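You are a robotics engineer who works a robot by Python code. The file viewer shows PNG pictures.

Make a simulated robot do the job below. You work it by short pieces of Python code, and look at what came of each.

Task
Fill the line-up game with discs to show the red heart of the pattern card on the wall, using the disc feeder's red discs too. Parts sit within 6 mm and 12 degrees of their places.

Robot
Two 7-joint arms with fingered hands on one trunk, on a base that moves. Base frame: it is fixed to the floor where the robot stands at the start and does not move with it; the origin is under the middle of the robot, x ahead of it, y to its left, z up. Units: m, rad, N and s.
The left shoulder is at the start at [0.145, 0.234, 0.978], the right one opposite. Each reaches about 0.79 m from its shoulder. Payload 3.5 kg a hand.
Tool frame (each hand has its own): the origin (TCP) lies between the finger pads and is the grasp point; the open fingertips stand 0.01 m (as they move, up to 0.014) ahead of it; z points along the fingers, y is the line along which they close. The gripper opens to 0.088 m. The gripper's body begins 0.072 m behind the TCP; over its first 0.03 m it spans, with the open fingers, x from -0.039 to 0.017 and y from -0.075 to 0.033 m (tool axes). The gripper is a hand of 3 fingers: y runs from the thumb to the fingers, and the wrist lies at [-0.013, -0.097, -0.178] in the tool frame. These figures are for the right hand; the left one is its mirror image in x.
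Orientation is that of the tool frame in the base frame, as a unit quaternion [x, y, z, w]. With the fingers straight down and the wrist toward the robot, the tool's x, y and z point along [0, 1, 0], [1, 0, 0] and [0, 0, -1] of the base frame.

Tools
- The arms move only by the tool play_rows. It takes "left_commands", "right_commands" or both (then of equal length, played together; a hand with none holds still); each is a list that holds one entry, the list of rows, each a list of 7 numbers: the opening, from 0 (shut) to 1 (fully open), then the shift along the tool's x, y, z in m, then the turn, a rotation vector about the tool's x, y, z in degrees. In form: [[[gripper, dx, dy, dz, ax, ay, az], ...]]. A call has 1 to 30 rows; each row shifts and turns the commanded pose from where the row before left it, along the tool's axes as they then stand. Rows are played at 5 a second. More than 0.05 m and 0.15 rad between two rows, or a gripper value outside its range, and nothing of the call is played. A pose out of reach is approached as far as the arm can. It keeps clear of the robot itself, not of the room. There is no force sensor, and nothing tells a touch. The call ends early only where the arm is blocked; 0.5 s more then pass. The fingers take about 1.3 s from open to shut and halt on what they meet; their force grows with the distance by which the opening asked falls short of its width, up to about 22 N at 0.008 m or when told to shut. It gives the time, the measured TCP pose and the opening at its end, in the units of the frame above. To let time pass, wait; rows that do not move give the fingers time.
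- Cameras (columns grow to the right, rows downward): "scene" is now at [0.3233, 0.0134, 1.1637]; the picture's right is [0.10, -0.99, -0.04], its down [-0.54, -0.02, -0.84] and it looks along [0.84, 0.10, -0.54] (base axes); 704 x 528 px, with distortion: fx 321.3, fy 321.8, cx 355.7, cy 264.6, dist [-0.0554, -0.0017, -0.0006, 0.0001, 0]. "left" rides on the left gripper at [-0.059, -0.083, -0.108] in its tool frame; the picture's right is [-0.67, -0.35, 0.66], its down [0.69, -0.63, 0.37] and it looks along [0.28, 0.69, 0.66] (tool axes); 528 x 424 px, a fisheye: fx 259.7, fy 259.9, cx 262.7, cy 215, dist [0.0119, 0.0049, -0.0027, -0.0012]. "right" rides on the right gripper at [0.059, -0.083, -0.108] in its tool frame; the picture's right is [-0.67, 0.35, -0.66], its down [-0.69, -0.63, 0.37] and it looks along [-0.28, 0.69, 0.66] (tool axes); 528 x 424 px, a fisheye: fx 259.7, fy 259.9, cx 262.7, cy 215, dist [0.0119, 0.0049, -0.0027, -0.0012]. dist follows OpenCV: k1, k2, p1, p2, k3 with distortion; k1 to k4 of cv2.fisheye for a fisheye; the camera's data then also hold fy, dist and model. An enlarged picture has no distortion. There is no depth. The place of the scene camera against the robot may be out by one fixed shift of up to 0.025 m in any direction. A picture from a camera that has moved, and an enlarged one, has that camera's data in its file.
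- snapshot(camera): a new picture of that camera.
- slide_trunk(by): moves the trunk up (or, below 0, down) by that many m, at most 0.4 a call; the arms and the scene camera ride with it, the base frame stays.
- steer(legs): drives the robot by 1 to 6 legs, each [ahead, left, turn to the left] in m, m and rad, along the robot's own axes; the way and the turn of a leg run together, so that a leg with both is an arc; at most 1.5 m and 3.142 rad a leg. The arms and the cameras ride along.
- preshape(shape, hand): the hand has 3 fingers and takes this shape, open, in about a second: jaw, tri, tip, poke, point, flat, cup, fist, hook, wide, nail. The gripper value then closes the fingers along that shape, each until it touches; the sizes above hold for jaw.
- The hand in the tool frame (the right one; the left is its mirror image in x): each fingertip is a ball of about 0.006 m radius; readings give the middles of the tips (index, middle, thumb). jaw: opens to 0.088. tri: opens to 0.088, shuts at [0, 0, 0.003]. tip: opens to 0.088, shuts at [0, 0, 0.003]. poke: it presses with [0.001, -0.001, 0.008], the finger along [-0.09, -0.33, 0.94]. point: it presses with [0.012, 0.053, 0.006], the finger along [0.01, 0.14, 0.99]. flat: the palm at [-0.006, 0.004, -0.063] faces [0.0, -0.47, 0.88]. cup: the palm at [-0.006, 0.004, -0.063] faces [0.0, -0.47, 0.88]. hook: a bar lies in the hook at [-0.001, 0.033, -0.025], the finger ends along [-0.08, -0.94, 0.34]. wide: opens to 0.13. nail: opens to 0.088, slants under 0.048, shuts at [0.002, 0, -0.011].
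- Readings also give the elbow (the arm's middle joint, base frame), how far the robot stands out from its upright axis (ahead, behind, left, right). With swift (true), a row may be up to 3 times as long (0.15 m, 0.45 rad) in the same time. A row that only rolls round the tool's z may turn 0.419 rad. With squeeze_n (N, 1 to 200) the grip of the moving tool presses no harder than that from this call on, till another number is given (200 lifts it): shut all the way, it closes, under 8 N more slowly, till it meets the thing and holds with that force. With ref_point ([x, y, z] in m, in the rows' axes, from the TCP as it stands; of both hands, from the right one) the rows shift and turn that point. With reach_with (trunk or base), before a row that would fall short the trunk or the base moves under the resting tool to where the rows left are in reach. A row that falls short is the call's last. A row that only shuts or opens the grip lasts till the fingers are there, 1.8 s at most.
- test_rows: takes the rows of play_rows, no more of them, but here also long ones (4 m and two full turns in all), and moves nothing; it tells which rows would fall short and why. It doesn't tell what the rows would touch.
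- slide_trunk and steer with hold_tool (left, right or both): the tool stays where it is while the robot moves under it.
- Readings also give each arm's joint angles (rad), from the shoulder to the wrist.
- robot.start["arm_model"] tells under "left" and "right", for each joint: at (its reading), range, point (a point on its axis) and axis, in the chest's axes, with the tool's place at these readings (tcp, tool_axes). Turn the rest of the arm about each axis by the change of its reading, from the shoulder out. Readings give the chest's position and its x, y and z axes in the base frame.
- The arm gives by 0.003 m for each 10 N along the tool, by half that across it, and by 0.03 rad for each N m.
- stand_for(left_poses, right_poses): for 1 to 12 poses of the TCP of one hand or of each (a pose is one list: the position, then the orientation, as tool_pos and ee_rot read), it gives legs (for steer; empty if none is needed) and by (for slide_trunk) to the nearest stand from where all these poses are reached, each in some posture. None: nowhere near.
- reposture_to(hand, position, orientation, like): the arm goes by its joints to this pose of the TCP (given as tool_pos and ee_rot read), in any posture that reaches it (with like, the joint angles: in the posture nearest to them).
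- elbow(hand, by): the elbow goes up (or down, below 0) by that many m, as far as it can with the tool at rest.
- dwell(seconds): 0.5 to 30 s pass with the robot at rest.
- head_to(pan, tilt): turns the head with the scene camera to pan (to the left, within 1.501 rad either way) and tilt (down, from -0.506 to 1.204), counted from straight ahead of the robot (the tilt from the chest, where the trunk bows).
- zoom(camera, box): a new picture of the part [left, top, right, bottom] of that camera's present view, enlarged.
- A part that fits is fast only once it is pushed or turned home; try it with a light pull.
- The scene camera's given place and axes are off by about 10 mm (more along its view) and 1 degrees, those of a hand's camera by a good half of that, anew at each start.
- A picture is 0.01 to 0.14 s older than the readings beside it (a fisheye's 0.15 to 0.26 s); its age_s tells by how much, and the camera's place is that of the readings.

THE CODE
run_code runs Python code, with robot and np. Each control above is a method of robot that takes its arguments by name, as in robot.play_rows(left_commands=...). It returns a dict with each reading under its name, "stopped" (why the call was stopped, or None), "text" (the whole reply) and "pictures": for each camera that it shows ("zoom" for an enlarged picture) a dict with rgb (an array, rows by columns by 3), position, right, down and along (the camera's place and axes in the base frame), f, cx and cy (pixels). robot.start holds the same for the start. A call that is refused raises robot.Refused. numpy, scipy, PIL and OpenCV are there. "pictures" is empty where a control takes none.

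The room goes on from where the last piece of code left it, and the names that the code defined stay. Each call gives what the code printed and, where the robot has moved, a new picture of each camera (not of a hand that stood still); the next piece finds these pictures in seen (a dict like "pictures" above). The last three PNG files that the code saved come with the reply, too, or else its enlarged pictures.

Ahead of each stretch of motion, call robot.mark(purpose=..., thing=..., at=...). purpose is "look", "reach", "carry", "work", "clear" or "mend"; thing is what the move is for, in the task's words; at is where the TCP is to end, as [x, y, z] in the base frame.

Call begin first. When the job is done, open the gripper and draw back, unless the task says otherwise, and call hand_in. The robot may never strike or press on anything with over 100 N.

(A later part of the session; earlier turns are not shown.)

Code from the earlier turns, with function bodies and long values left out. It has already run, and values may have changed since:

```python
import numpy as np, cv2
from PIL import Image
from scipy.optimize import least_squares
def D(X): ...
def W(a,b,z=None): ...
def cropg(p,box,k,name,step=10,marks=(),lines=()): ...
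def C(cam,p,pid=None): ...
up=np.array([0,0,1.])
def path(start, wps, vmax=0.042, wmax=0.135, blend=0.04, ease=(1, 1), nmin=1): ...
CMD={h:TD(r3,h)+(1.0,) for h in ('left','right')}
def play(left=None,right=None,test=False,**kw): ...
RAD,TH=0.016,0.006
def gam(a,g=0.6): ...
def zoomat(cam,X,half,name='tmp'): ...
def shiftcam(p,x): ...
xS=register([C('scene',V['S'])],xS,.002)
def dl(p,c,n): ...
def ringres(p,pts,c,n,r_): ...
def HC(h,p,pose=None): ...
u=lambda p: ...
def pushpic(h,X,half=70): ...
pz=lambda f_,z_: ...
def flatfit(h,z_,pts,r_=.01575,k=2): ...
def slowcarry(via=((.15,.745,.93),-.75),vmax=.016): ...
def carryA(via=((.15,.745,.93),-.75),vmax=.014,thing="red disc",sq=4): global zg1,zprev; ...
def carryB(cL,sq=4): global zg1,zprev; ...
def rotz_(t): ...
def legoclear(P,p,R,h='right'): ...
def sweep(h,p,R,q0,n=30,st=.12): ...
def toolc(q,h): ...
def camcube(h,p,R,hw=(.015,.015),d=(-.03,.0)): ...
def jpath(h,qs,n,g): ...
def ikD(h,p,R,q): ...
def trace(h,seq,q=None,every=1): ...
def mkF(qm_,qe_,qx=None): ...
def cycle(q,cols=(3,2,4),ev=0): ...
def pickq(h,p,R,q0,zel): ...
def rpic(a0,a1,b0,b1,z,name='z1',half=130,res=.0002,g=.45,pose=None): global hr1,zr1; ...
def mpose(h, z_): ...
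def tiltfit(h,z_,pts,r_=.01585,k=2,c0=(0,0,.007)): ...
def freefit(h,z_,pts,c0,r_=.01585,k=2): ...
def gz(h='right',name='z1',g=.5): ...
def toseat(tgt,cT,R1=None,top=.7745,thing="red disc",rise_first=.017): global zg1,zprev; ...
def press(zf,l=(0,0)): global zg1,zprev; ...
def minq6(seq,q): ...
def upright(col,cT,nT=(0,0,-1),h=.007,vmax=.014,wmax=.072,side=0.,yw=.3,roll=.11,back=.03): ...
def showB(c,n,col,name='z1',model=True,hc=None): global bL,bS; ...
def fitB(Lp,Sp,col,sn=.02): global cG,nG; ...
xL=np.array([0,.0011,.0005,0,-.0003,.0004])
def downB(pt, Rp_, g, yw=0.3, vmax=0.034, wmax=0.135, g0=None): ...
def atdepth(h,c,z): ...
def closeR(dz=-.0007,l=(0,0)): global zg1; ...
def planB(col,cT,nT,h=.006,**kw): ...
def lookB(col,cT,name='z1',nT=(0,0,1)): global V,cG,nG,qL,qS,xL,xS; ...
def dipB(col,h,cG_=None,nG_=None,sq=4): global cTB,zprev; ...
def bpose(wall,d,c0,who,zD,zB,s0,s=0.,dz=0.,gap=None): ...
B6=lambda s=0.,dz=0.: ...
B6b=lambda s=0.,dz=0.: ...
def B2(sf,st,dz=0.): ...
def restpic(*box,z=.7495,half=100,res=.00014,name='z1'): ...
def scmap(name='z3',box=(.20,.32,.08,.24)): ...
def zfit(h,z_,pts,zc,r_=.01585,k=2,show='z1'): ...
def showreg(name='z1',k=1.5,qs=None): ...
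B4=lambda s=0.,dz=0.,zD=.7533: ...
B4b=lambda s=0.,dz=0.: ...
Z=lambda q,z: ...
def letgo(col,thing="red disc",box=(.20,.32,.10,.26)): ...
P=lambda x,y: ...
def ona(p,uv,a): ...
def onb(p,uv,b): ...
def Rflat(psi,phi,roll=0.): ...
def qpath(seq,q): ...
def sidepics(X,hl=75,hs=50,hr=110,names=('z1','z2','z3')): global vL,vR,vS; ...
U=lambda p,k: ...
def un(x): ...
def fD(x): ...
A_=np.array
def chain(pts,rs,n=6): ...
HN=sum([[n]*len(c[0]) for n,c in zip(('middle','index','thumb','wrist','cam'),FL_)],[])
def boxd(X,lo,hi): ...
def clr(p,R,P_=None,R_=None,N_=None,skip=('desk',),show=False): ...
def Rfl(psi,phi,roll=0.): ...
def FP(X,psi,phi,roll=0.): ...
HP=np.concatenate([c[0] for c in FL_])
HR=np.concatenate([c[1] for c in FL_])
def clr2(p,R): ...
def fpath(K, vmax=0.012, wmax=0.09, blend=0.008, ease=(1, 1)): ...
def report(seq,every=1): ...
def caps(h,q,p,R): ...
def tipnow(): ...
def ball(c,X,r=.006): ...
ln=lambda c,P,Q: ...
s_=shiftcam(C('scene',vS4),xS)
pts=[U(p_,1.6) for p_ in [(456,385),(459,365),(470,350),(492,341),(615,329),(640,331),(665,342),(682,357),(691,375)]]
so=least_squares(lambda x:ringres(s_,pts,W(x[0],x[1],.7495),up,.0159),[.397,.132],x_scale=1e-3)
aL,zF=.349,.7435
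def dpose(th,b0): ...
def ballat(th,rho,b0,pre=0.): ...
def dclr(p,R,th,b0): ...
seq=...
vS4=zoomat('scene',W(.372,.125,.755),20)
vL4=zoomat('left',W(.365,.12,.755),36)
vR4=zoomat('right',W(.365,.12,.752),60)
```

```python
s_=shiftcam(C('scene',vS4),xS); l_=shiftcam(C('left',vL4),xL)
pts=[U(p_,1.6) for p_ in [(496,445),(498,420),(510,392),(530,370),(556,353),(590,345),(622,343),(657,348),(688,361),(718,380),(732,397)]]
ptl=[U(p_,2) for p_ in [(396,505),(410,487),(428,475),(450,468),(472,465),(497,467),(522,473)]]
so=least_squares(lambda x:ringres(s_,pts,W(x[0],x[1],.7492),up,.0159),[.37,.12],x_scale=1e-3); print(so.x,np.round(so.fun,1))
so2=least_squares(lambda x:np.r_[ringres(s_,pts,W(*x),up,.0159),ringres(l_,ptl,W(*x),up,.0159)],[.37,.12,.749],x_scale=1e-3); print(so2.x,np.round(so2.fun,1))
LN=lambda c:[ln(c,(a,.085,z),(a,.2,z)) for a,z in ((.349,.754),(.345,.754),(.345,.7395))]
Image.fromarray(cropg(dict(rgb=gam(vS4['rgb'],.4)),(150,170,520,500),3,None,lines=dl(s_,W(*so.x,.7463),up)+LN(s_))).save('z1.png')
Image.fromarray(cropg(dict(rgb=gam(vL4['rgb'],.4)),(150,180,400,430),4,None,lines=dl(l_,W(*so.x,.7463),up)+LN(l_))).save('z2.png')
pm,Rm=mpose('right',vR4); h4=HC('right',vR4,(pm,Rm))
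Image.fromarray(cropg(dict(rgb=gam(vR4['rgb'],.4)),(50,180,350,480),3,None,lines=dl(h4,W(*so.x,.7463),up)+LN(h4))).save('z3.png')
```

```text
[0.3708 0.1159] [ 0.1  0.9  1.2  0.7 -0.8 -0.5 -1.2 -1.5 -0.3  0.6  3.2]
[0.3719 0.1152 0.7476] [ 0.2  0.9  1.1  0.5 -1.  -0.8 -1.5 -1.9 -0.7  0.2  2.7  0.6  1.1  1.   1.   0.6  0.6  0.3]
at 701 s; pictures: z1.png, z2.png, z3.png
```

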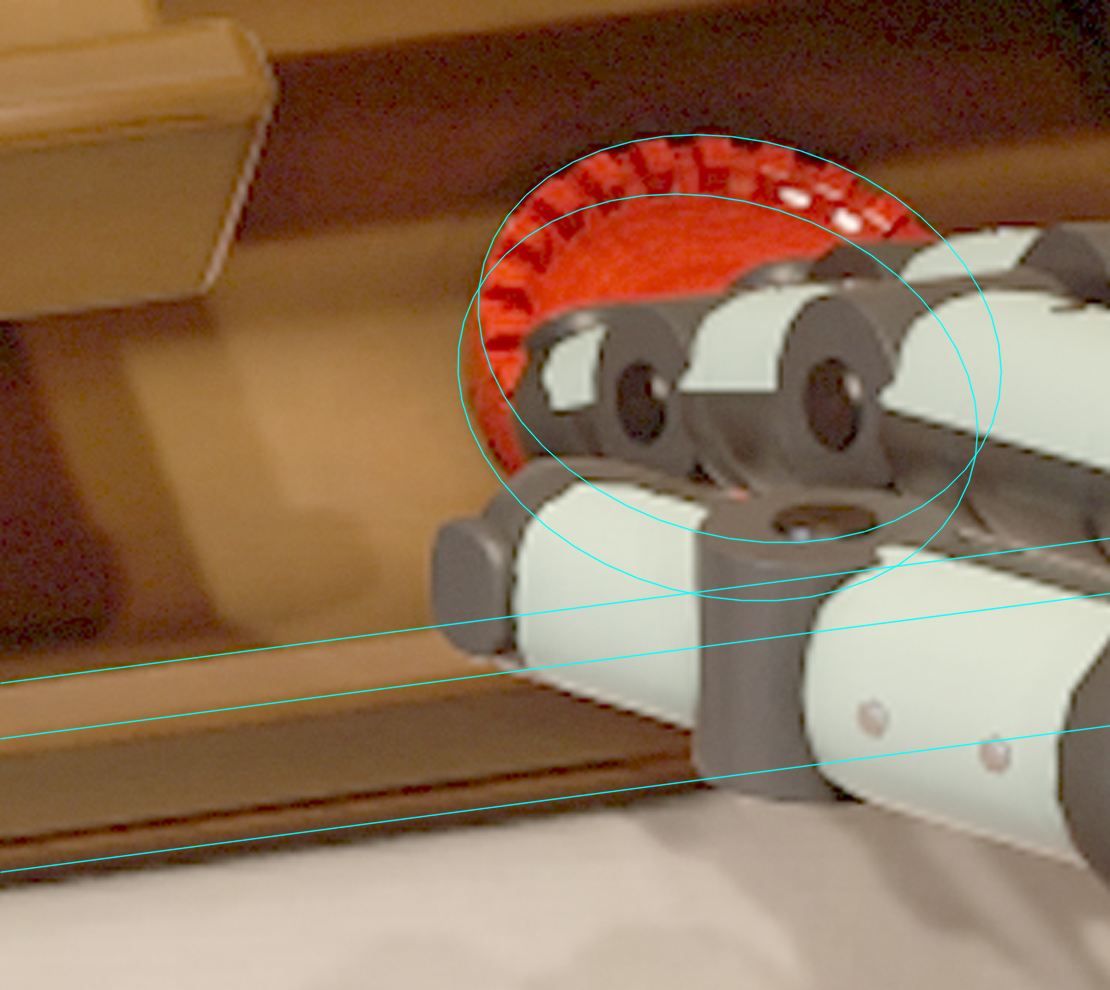

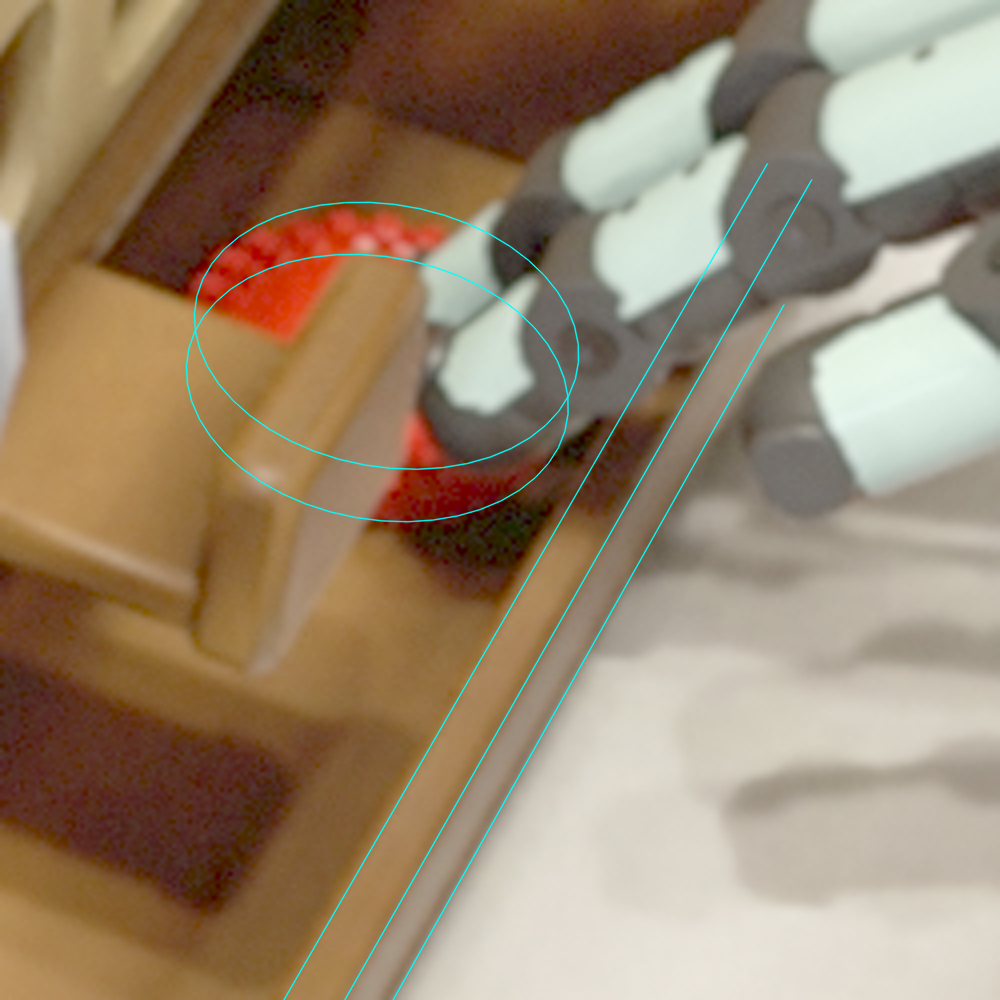

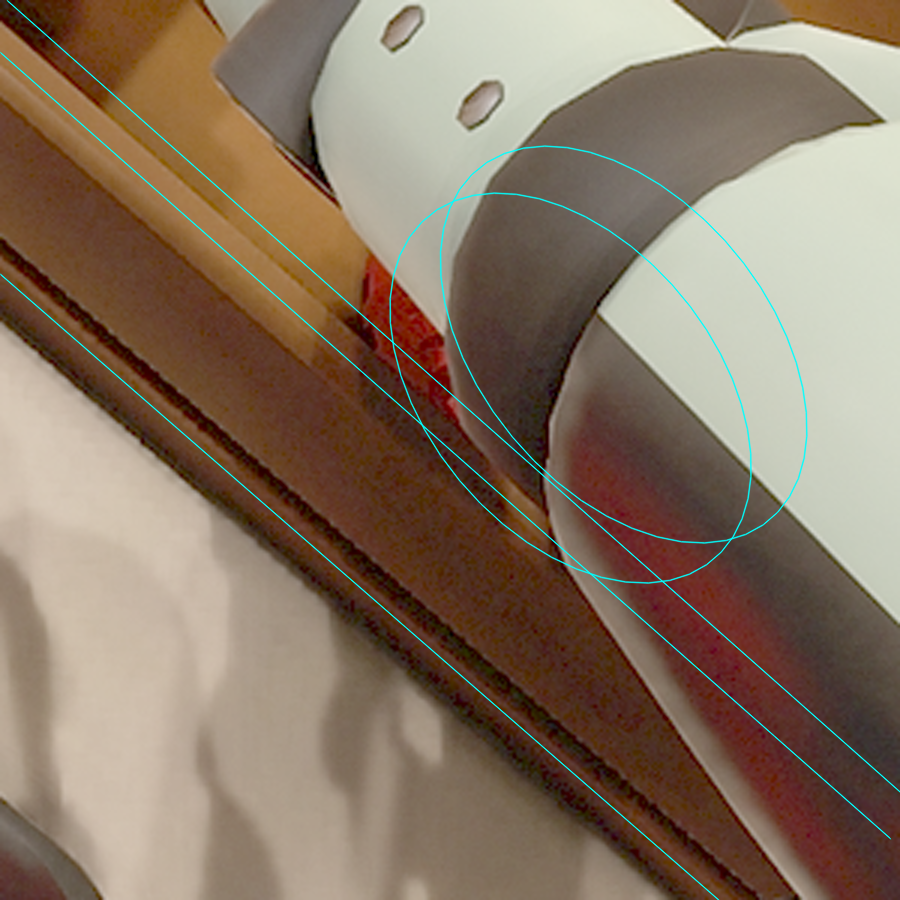

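```python
b0=.1155
for X,phs in (((.375,b0,.760),(.6,.7)),((.387,b0,.760),(.45,.55)),((.3965,b0,.758),(.42,.5)),((.3965,b0,.7510),(.52,.6)),((.392,b0,.7505),(.65,.75)),((.3865,b0,.7505),(.75,.85)),((.384,b0,.755),(.72,.8)),((.383,b0,.760),(.6,.7)),((.380,b0,.766),(.48,.55)),((.3755,b0,.7715),(.42,.48)),((.370,b0,.7755),(.45,.5))):
    for ph in phs:
        best=sorted([(clr2(*FP(X,ps,ph,ro)[:2]),ps,ro) for ps in (.22,.26,.3,.34,.38) for ro in (.2,.3)],reverse=True)[0]
        p,R,_=FP(X,best[1],ph,best[2]); print(X,ph,best[1:],end=''); clr(p,R,show=True)
```

```text
(0.375, 0.1155, 0.76) 0.6 (0.22, 0.3)    slider 13.4(middle), lip 14.9(index), cheekR 16.5(middle), tab 17.4(thumb), stem 18.3(thumb)
(0.375, 0.1155, 0.76) 0.7 (0.22, 0.3)    slider 12.1(middle), tab 14.5(thumb), stem 15.4(thumb), lip 16.4(index), cheekR 16.6(middle)
(0.387, 0.1155, 0.76) 0.45 (0.22, 0.3)    slider 8.7(middle), tab 10.9(thumb), stem 11.7(thumb), cheekR 13.7(middle), frame 16.9(middle)
(0.387, 0.1155, 0.76) 0.55 (0.22, 0.3)    slider 6.9(middle), tab 8.5(thumb), stem 9.3(thumb), cheekR 13.6(middle), frame 15.2(middle)
(0.3965, 0.1155, 0.758) 0.42 (0.22, 0.2)    slider 6.3(middle), tab 9.3(thumb), stem 9.7(thumb), cheekR 11.7(middle), frame 14.6(middle)
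(0.3965, 0.1155, 0.758) 0.5 (0.22, 0.3)    slider 4.2(middle), tab 4.4(thumb), stem 4.7(thumb), cheekR 11.3(middle), frame 12.5(middle)
(0.3965, 0.1155, 0.751) 0.52 (0.22, 0.2)    slider 9.3(middle), tab 10.2(thumb), stem 10.5(thumb), cheekR 11.3(middle), lip 11.7(thumb)
(0.3965, 0.1155, 0.751) 0.6 (0.22, 0.2)    slider 6.8(middle), tab 7.3(thumb), stem 7.6(thumb), cheekR 11.3(middle), desk 13.2(middle)
(0.392, 0.1155, 0.7505) 0.65 (0.26, 0.2)    slider 8.2(middle), tab 9.4(thumb), stem 9.9(thumb), cheekR 10.1(middle), desk 13.1(middle)
(0.392, 0.1155, 0.7505) 0.75 (0.26, 0.2)    slider 5.0(middle), tab 6.1(thumb), stem 6.5(thumb), cheekR 11.2(middle), frame 13.5(middle)
(0.3865, 0.1155, 0.7505) 0.75 (0.26, 0.2)    tab 9.1(thumb), slider 9.2(middle), stem 9.7(thumb), cheekR 12.2(middle), desk 13.8(middle)
(0.3865, 0.1155, 0.7505) 0.85 (0.26, 0.2)    tab 5.9(thumb), slider 6.0(middle), stem 6.5(thumb), cheekR 14.0(middle), frame 14.4(middle)
(0.384, 0.1155, 0.755) 0.72 (0.22, 0.2)    slider 8.8(middle), tab 8.9(thumb), stem 9.7(thumb), cheekR 14.6(middle), lip 16.6(index)
(0.384, 0.1155, 0.755) 0.8 (0.26, 0.2)    slider 6.8(middle), tab 8.9(thumb), stem 9.7(thumb), cheekR 14.1(middle), frame 15.1(middle)
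(0.383, 0.1155, 0.76) 0.6 (0.22, 0.3)    slider 8.3(middle), tab 10.4(thumb), stem 11.3(thumb), cheekR 14.6(middle), frame 16.7(middle)
(0.383, 0.1155, 0.76) 0.7 (0.22, 0.3)    slider 6.5(middle), tab 7.7(thumb), stem 8.5(thumb), frame 15.0(middle), cheekR 15.3(middle)
(0.38, 0.1155, 0.766) 0.48 (0.22, 0.3)    slider 7.1(middle), frame 15.6(middle), cheekR 15.6(middle), tab 16.0(thumb), stem 16.9(thumb)
(0.38, 0.1155, 0.766) 0.55 (0.22, 0.3)    slider 6.2(middle), tab 14.3(thumb), frame 14.7(middle), stem 15.2(thumb), cheekR 15.5(middle)
(0.3755, 0.1155, 0.7715) 0.42 (0.22, 0.3)    slider 7.1(middle), lego 12.5(cam), frame 15.6(middle), cheekR 16.5(middle), tab 21.4(thumb)
(0.3755, 0.1155, 0.7715) 0.48 (0.22, 0.3)    slider 6.8(middle), frame 15.2(middle), cheekR 16.5(middle), lego 18.1(cam), tab 20.0(thumb)
(0.37, 0.1155, 0.7755) 0.45 (0.22, 0.3)    slider 8.2(middle), lego 10.6(cam), frame 16.7(middle), cheekR 17.9(middle), stem 22.6(index)
(0.37, 0.1155, 0.7755) 0.5 (0.38, 0.3)    slider 8.2(middle), lego 9.0(cam), cheekR 13.4(middle), frame 16.7(middle), lip 23.6(middle)
at 701 s; pictures: none, as the robot has not moved
```

```python
seq=fpath([((.366,b0,.7600),.25,.76,.28),((.385,b0,.7605),.25,.52,.25),((.396,b0,.7585),.25,.46,.22),((.3965,b0,.7515),.25,.55,.22),((.392,b0,.7508),.26,.68,.22),((.3865,b0,.7506),.26,.80,.22)],vmax=.006,wmax=.06,blend=.002)
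report(seq,1)
robot.mark(purpose='mend',thing='red disc in the catch tray of the line-up game',at=[float(v) for v in W(*seq[-1][0])])
o=play(right=seq); tipnow()
def three(X,hs=20,hl=36,hr=60):
    global vS4,vL4,vR4
    vS4=zoomat('scene',W(*X),hs); Image.fromarray(cv2.resize(gam(vS4['rgb'],.4),None,fx=1.6,fy=1.6,interpolation=cv2.INTER_CUBIC)).save('z1.png')
    vL4=zoomat('left',W(*X),hl); Image.fromarray(cv2.resize(gam(vL4['rgb'],.45),None,fx=2,fy=2,interpolation=cv2.INTER_CUBIC)).save('z2.png')
    vR4=zoomat('right',W(*X),hr); Image.fromarray(cv2.resize(gam(vR4['rgb'],.45),None,fx=2,fy=2,interpolation=cv2.INTER_CUBIC)).save('z3.png')
three((.368,.12,.755))
```

```text
0 [0.3632 0.1163 0.7556]    lip 6.3(middle), cheekR 19.2(middle), desk 19.5(middle), slider 22.1(middle), tab 22.3(thumb)
1 [0.3652 0.1157 0.7588]    lip 9.5(middle), cheekR 18.1(middle), slider 19.2(middle), desk 22.3(middle), tab 22.7(thumb)
2 [0.369  0.1155 0.7601]    lip 12.1(index), slider 16.1(middle), cheekR 17.0(middle), tab 21.4(thumb), stem 22.4(thumb)
3 [0.3736 0.1155 0.7602]    slider 13.3(middle), lip 14.3(index), cheekR 16.0(middle), tab 19.1(thumb), stem 20.1(thumb)
4 [0.3782 0.1155 0.7603]    slider 11.0(middle), cheekR 14.6(middle), lip 16.0(index), tab 16.8(thumb), stem 17.7(thumb)
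5 [0.3828 0.1155 0.7604]    slider 8.9(middle), cheekR 13.4(middle), tab 14.5(thumb), stem 15.4(thumb), lip 17.3(index)
6 [0.3879 0.1155 0.76  ]    slider 7.2(middle), tab 11.8(thumb), cheekR 12.0(middle), stem 12.5(thumb), frame 15.4(middle)
7 [0.3937 0.1155 0.7589]    slider 5.6(middle), tab 9.4(thumb), stem 10.0(thumb), cheekR 10.5(middle), frame 13.8(middle)
8 [0.3962 0.1155 0.7558]    slider 6.4(middle), tab 9.0(thumb), stem 9.4(thumb), cheekR 9.7(middle), frame 14.5(middle)
9 [0.3962 0.1155 0.7518]    slider 7.7(middle), tab 9.2(thumb), cheekR 9.5(middle), stem 9.5(thumb), desk 13.5(middle)
10 [0.3944 0.1155 0.7512]    slider 7.4(middle), tab 8.4(thumb), stem 8.8(thumb), cheekR 9.7(middle), desk 13.4(middle)
11 [0.3923 0.1155 0.7509]    slider 7.1(middle), tab 7.7(thumb), stem 8.1(thumb), cheekR 10.1(middle), desk 13.6(middle)
12 [0.3898 0.1155 0.7507]    tab 7.1(thumb), slider 7.1(middle), stem 7.7(thumb), cheekR 11.2(middle), desk 13.9(middle)
13 [0.3874 0.1155 0.7506]    tab 6.9(thumb), slider 7.4(middle), stem 7.5(thumb), cheekR 12.5(middle), desk 14.2(middle)
14 [0.3865 0.1155 0.7506]    tab 6.8(thumb), stem 7.4(thumb), slider 7.6(middle), cheekR 13.0(middle), desk 14.3(middle)
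right 15 rows lego 0.012 margin 1.06 dq 0.12 err 0.0001 [ 0.98  0.99 -1.5   1.31  1.26 -0.43  0.8 ] elbow [ 0.01 -0.02  1.1 ]
right t=705.1 [0.2962 0.116  0.7459] err [ 0.5 -0.3  1.4] open 0.0807 tips [0.01, 0.0809, -0.0214] [0.034, 0.048, -0.04] q [ 1.    1.   -1.52  1.31  1.25 -0.42  0.82]
tips [[0.3775, 0.1324, 0.761], [0.391, 0.1148, 0.7557], [0.3445, 0.1496, 0.7859]] defl [-0.6  3.7 -3.4] [0. 0. 0.] [0. 0. 0.]
    slider 6.1(middle), tab 6.7(thumb), stem 7.3(thumb), cheekR 13.3(middle), frame 14.6(middle)
at 707 s; pictures: scene, right, z1.png, z2.png, z3.png
```

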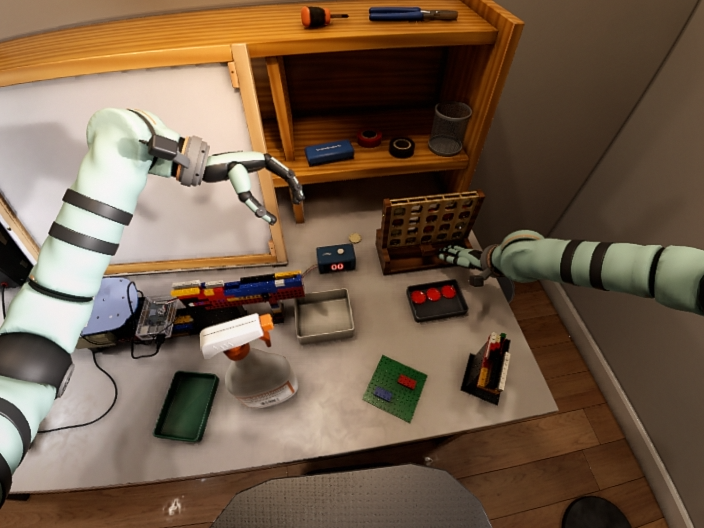

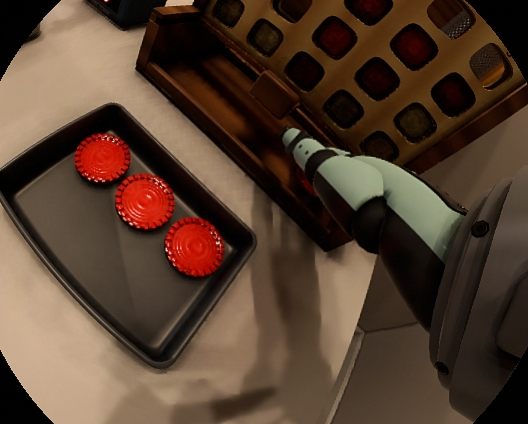

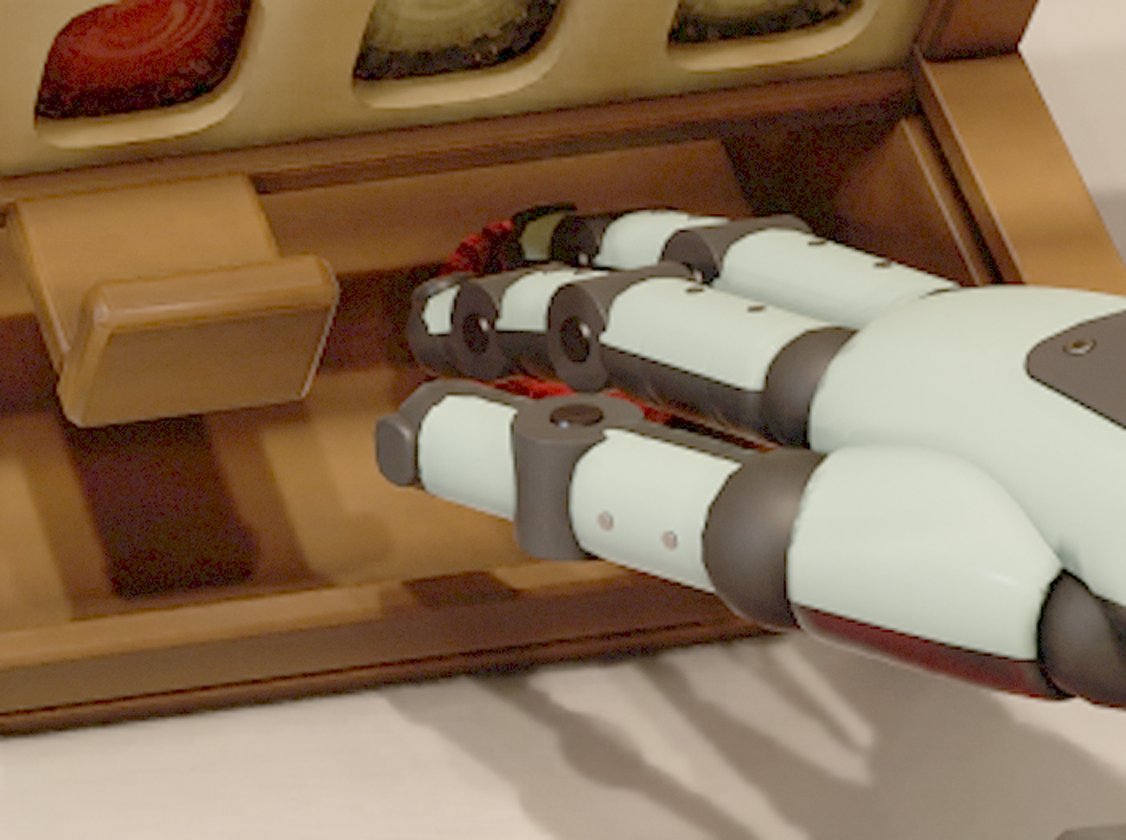

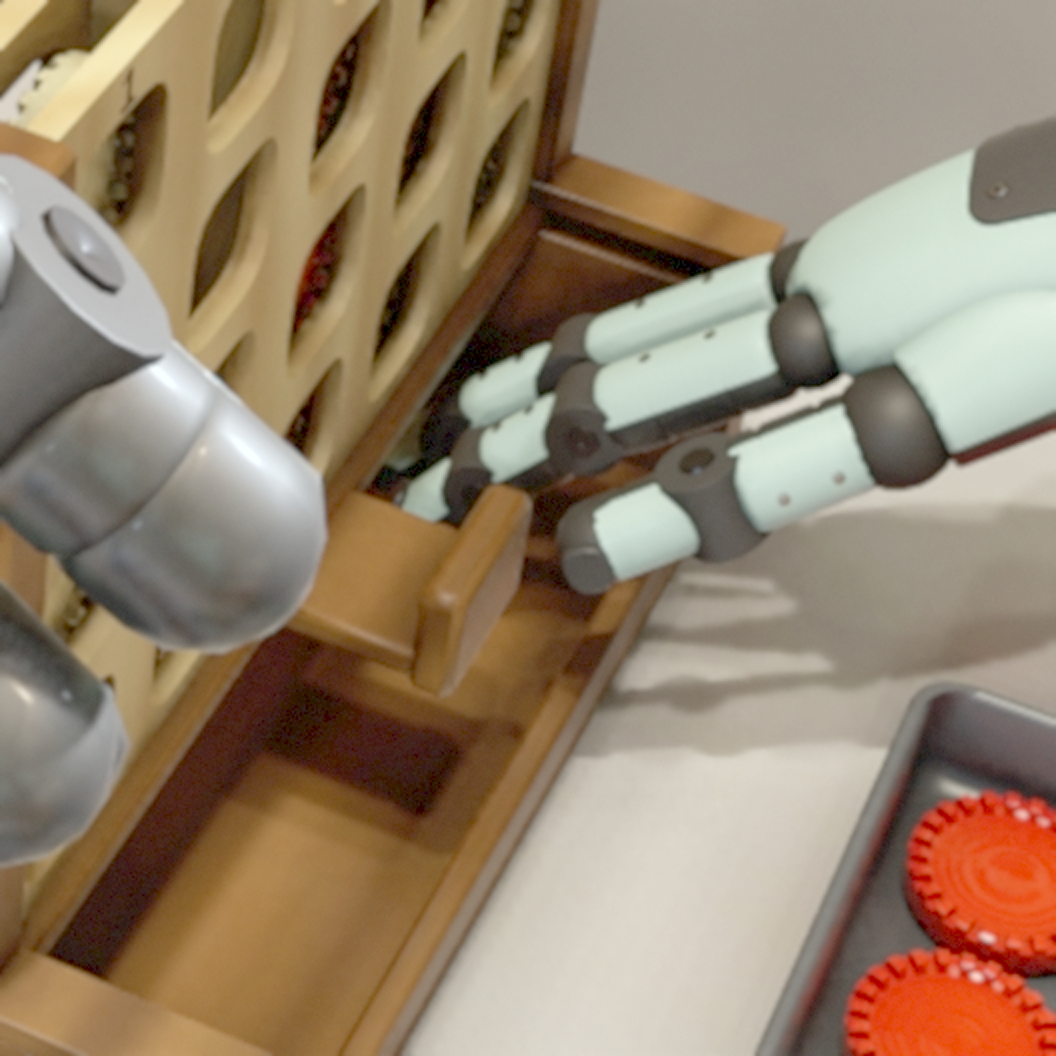

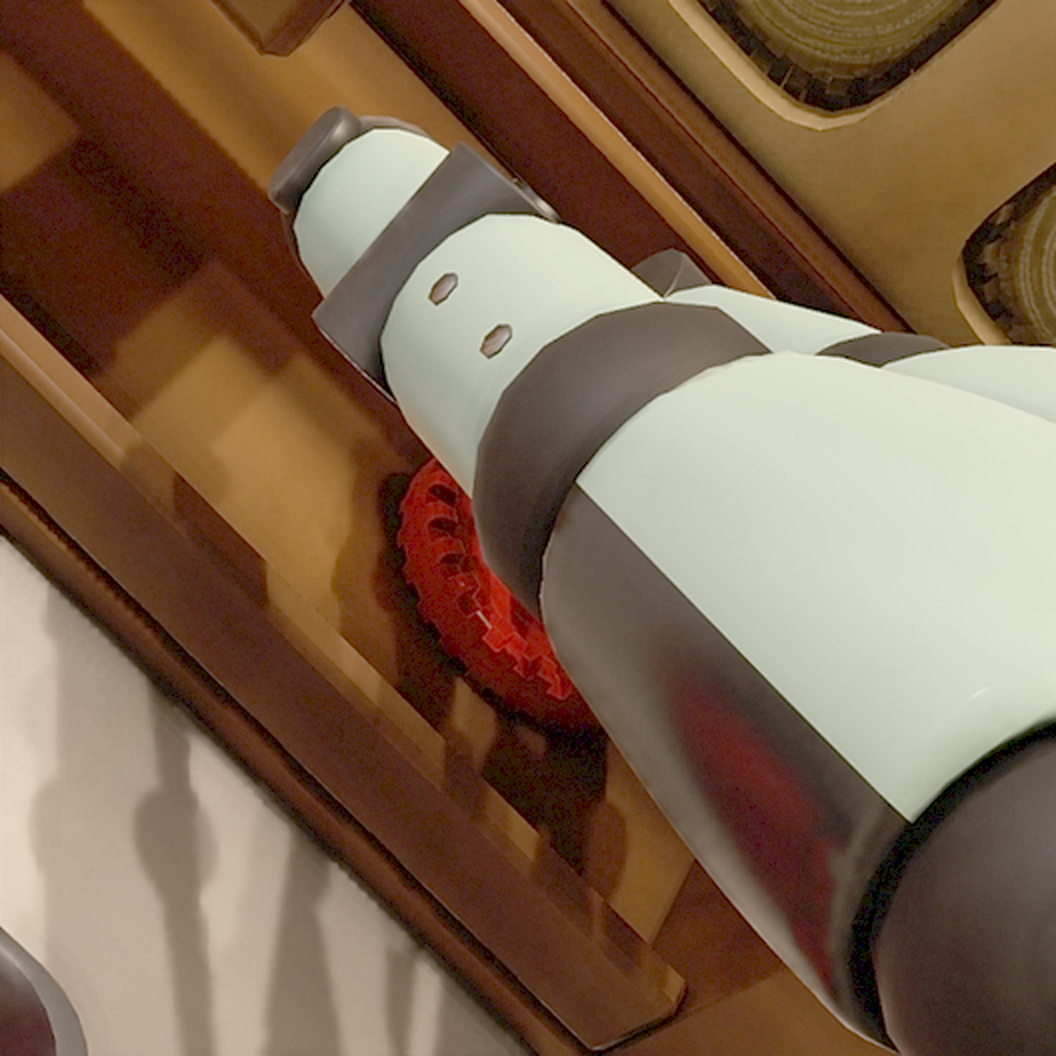

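```python
s_=shiftcam(C('scene',vS4),xS); pm,Rm=mpose('right',vR4); h4=HC('right',vR4,(pm,Rm))
pts=[U(p_,1.6) for p_ in [(440,270),(452,252),(466,237),(485,225),(508,218)]]
ptr=[U(p_,2) for p_ in [(412,478),(399,510),(400,550),(412,595),(440,645),(480,685),(530,715),(580,728)]]
so=least_squares(lambda x:np.r_[ringres(s_,pts,W(x[0],x[1],.7485),up,.0159),.4*ringres(h4,ptr,W(x[0],x[1],x[2]),up,.0159)],[.385,.116,.743],x_scale=1e-3); print(so.x,np.round(so.fun,1))
Image.fromarray(cropg(dict(rgb=gam(vS4['rgb'],.4)),(150,100,520,430),3,None,lines=dl(s_,W(*so.x[:2],.7455),up)+LN(s_)+[ball(s_,(.391,.1148,.7557))])).save('z1.png')
Image.fromarray(cropg(dict(rgb=gam(vR4['rgb'],.4)),(100,170,400,470),3,None,lines=dl(h4,W(*so.x[:2],so.x[2]+.003),up)+LN(h4)+[ball(h4,(.391,.1148,.7557))])).save('z3.png')
```

```text
[0.3867 0.1127 0.7403] [ 1.4  1.2 -0.1 -1.  -0.7 -1.6 -1.1 -0.5 -0.4 -0.2  0.6  1.2  0.7]
at 707 s; pictures: z1.png, z3.png
```

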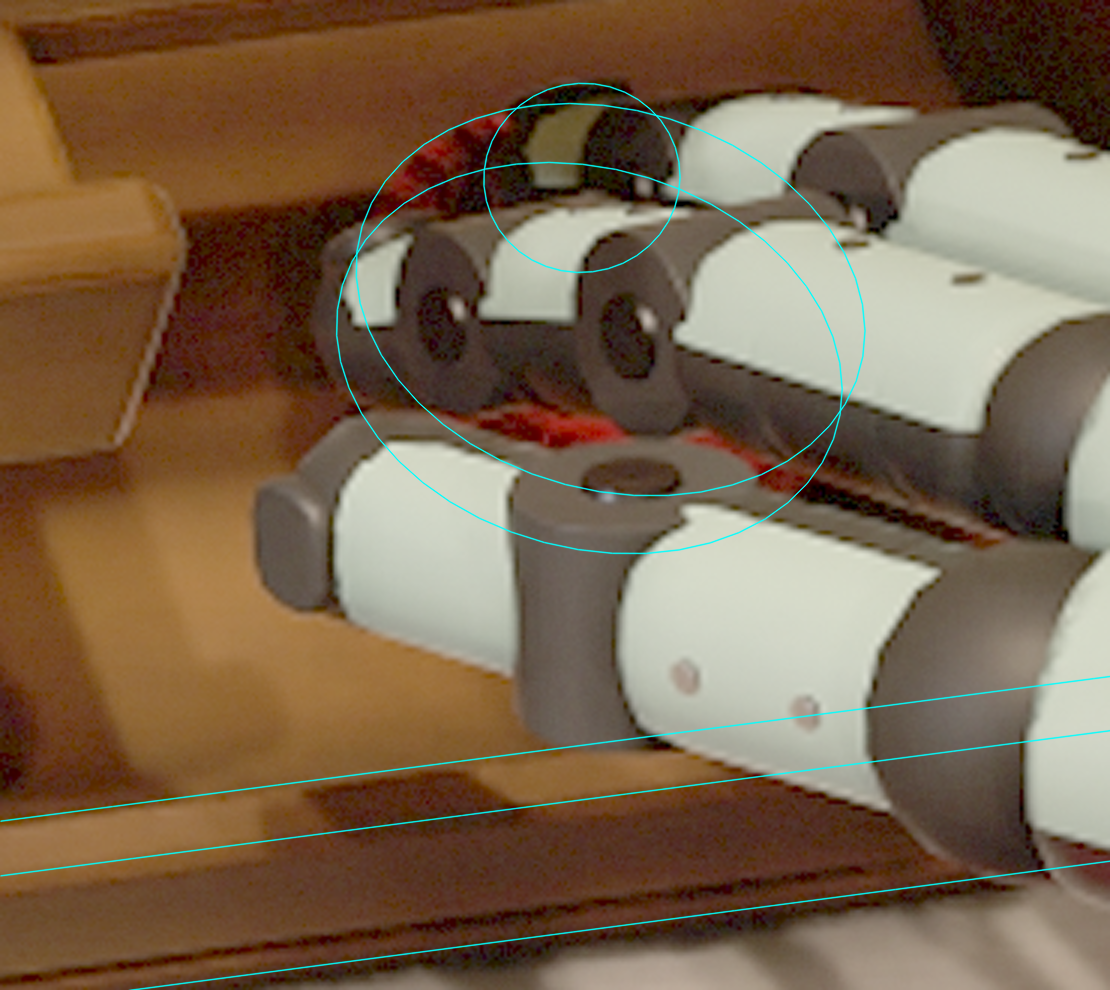

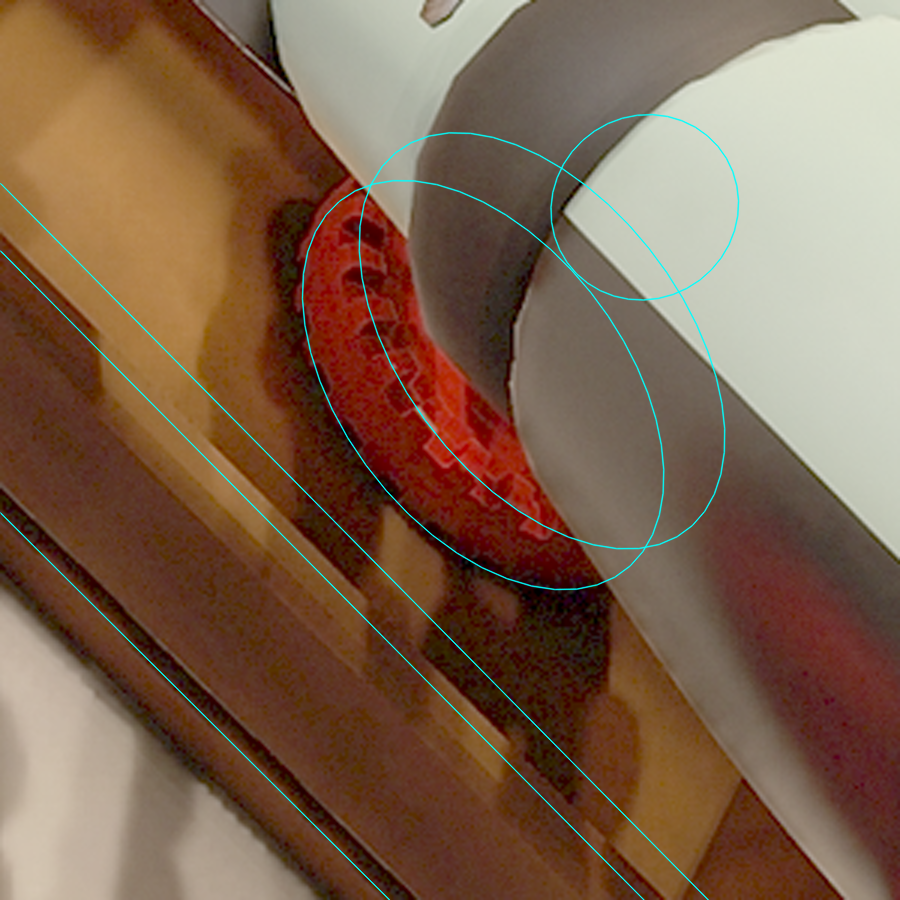

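```python
seq=fpath([((.382,.1160,.7522),.26,.77,.22),((.3675,.1175,.7532),.26,.67,.22)],vmax=.004,wmax=.03,blend=.002)
seq+=path(seq[-1],[FP((.3680,.1172,.7630),.26,.67,.22)],vmax=.004)
report(seq,2)
o=play(right=seq); tipnow()
three((.368,.12,.755))
```

```text
0 [0.3855 0.1156 0.751 ]    tab 7.5(thumb), stem 8.2(thumb), slider 8.4(middle), cheekR 13.1(middle), desk 14.6(middle)
2 [0.3789 0.1163 0.7524]    lip 11.9(index), slider 13.4(middle), tab 13.5(thumb), stem 14.4(thumb), cheekR 14.7(middle)
4 [0.3717 0.1171 0.7529]    lip 6.8(index), desk 15.9(middle), cheekR 17.7(middle), slider 19.3(middle), tab 21.2(thumb)
6 [0.3675 0.1175 0.7532]    lip 4.1(index), desk 15.9(middle), cheekR 19.2(middle), btray 22.4(thumb), slider 22.5(middle)
8 [0.3678 0.1174 0.7581]    lip 8.2(index), slider 19.0(middle), cheekR 19.0(middle), desk 20.8(middle), tab 23.3(index)
10 [0.368  0.1172 0.763 ]    lip 12.5(index), slider 16.0(middle), cheekR 18.8(middle), tab 21.9(index), stem 22.0(index)
right 11 rows lego 0.020 margin 1.05 dq 0.09 err 0.0001 [ 0.79  1.06 -1.31  1.46  0.83 -0.39  1.05] elbow [-0.02 -0.04  1.08]
right t=712.6 [0.2798 0.1179 0.7462] err [ 1.1 -0.5  0.6] open 0.0807 tips [0.01, 0.0809, -0.0214] [0.034, 0.048, -0.04] q [ 0.8   1.05 -1.3   1.45  0.86 -0.39  1.03]
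tips [[0.3588, 0.1335, 0.7712], [0.3637, 0.1162, 0.7579], [0.3231, 0.1498, 0.7927]] defl [-0.9 -5.6  5.3] [0. 0. 0.] [0. 0. 0.]
    lip 13.5(index), slider 14.7(middle), cheekR 18.0(middle), tab 22.2(index), stem 22.2(index)
at 713 s; pictures: scene, right, z1.png, z2.png, z3.png
```

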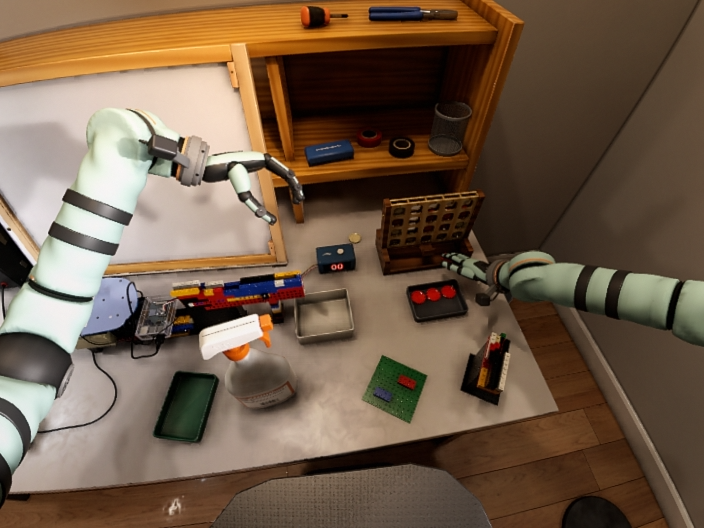

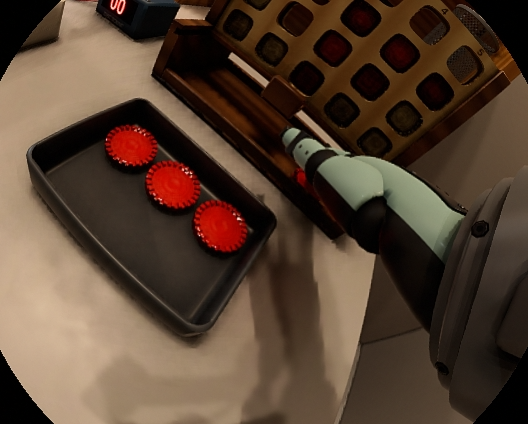

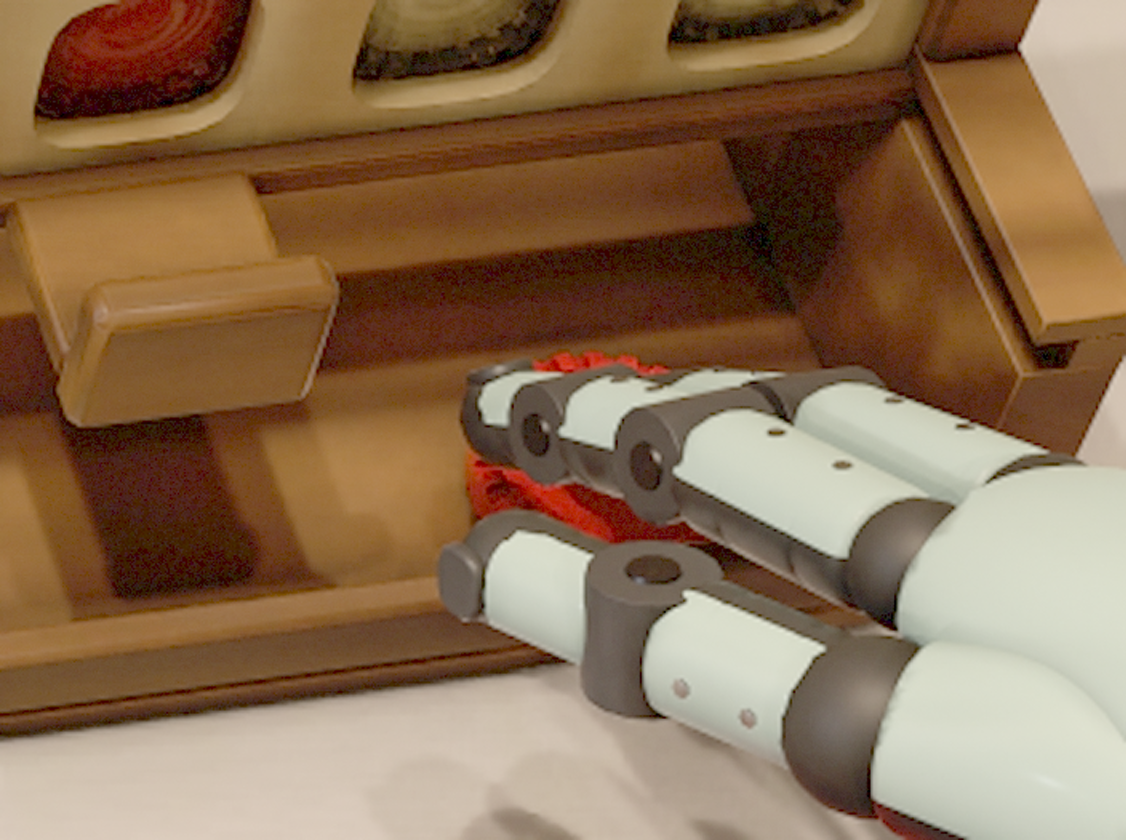

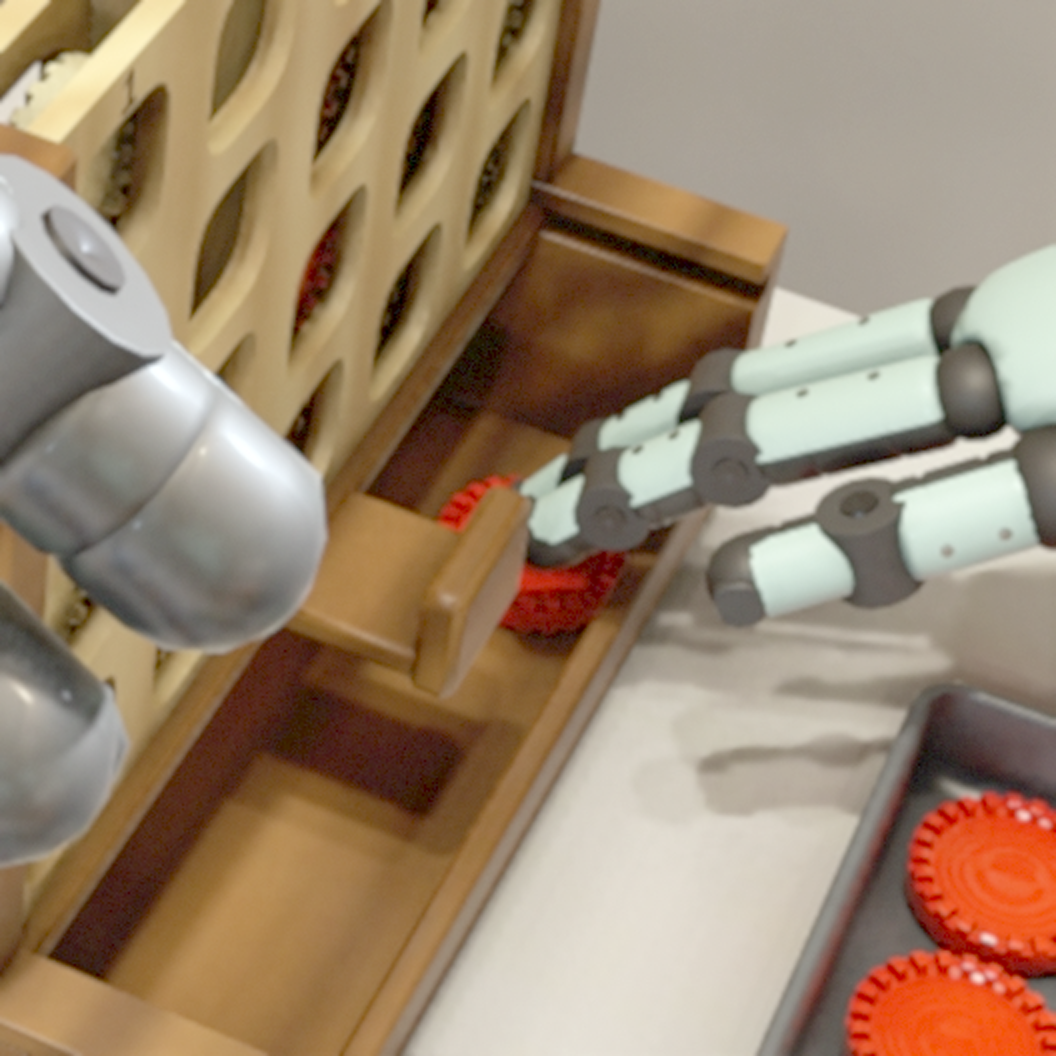

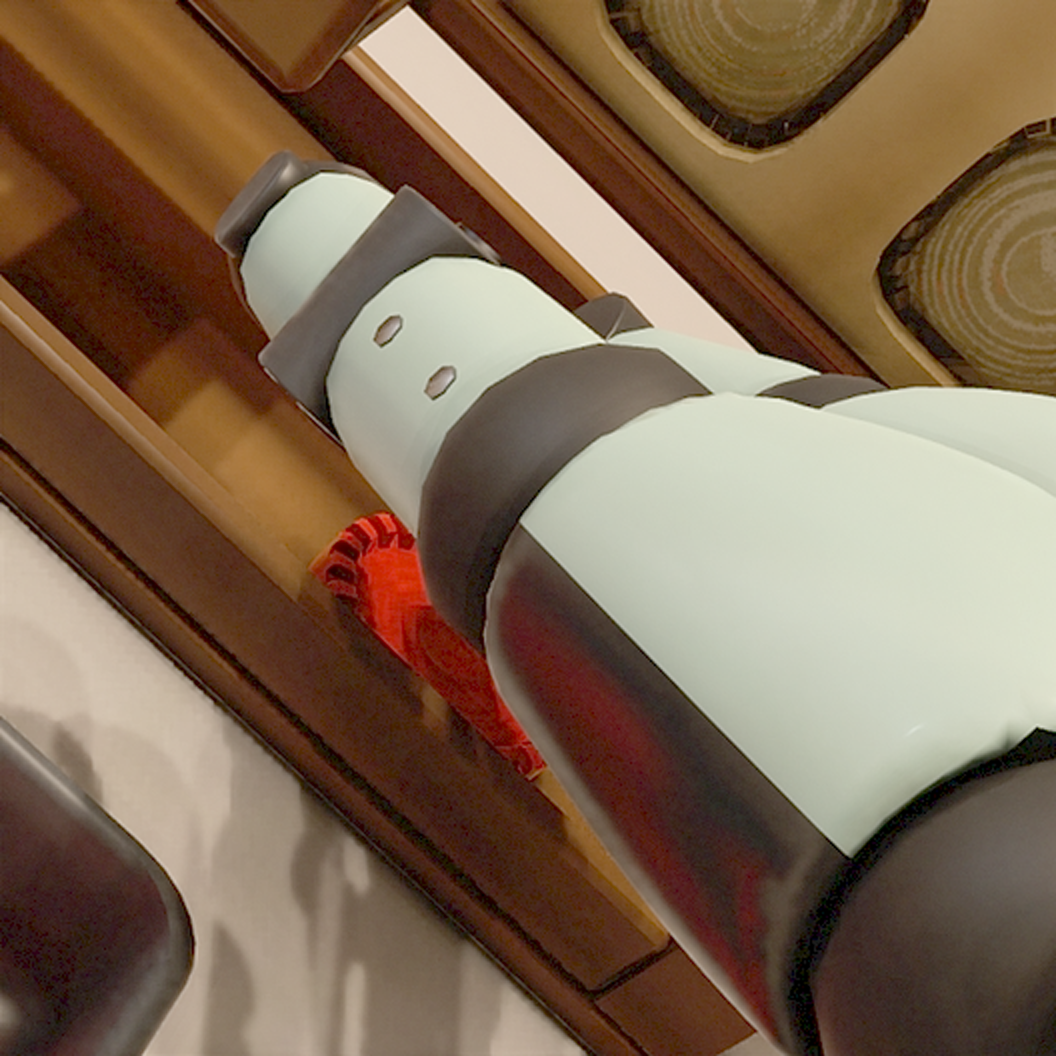

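```python
o=robot.snapshot(camera='right'); print(o['text']); print([k for k in o])
```

```text
taken
['stopped', 'text', 'taken', 'pictures']
at 713 s; pictures: none, as the robot has not moved
```

```python
o=robot.test_rows(right_commands=[[[1,0,0,0,0,0,0]]]); print(o['text']); print([k for k in o])
import re
def tipsT():
    o=robot.test_rows(right_commands=[[[CMD['right'][2],0,0,0,0,0,0]]]); t=eval(re.search(r'\(base frame\): (\[\[.*\]\])',o['text']).group(1)); p,R,_=CMD['right']
    X=np.array([D(np.array(x)) for x in t]); print(np.round(X,4).tolist(),'tool',np.round((X-p)@R,4).tolist()); return X
tipsT()
```

```text
every row is in reach
right fingertips at the last pose, as now bent (base frame): [[1.453, -0.464, 0.77], [1.471, -0.471, 0.762], [1.414, -0.472, 0.792]]
['stopped', 'text', 'every row is in reach', 'right fingertips at the last pose, as now bent (base frame)', 'pictures']
[[0.3579, 0.1334, 0.77], [0.3684, 0.1172, 0.762], [0.3217, 0.1498, 0.792]] tool [[0.0093, 0.0811, -0.0208], [-0.0092, 0.0893, -0.0156], [0.0335, 0.0476, -0.0399]]
at 713 s; pictures: scene
```

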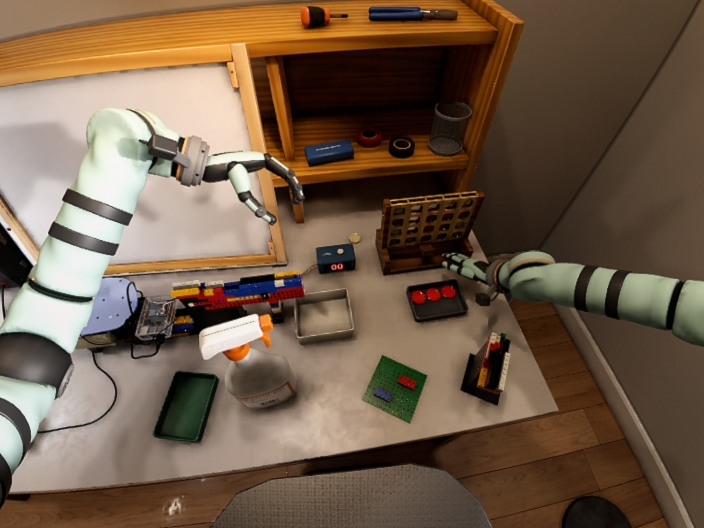

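```python
three((.368,.12,.755))
s_=shiftcam(C('scene',vS4),xS); l_=shiftcam(C('left',vL4),xL); pm,Rm=mpose('right',vR4); h4=HC('right',vR4,(pm,Rm))
pts=[U(p_,1.6) for p_ in [(535,362),(560,353),(595,351),(630,356),(668,369)]]
ptl=[U(p_,2) for p_ in [(440,517),(455,497),(475,483),(500,476)]]
ptb=[U(p_,2) for p_ in [(510,628),(545,633),(580,626),(610,600)]]
ptr=[U(p_,2) for p_ in [(392,513),(365,516),(342,530),(328,552),(326,580)]]
so=least_squares(lambda x:np.r_[ringres(s_,pts,W(x[0],x[1],.7482),up,.0159),ringres(l_,ptl,W(x[0],x[1],.7482),up,.0159),ringres(l_,ptb,W(x[0],x[1],.7422),up,.0159),.4*ringres(h4,ptr,W(x[0],x[1],x[2]),up,.0159)],[.365,.116,.748],x_scale=1e-3); print(so.x,np.round(so.fun,1))
Image.fromarray(cropg(dict(rgb=gam(vS4['rgb'],.4)),(150,150,520,480),3,None,lines=dl(s_,W(*so.x[:2],.7452),up)+LN(s_))).save('z1.png')
Image.fromarray(cropg(dict(rgb=gam(vL4['rgb'],.4)),(150,180,400,430),4,None,lines=dl(l_,W(*so.x[:2],.7452),up)+LN(l_))).save('z2.png')
Image.fromarray(cropg(dict(rgb=gam(vR4['rgb'],.4)),(100,170,400,470),3,None,lines=dl(h4,W(*so.x[:2],so.x[2]-.003),up)+LN(h4))).save('z3.png')
```

```text
[0.3663 0.1154 0.7486] [ 4.5  1.7  0.1 -1.5 -3.6 -0.4  0.5  0.1  0.2  0.7  0.2  0.8  3.2 -2.4 -2.5 -2.6 -2.6 -2.1]
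at 713 s; pictures: z1.png, z2.png, z3.png
```

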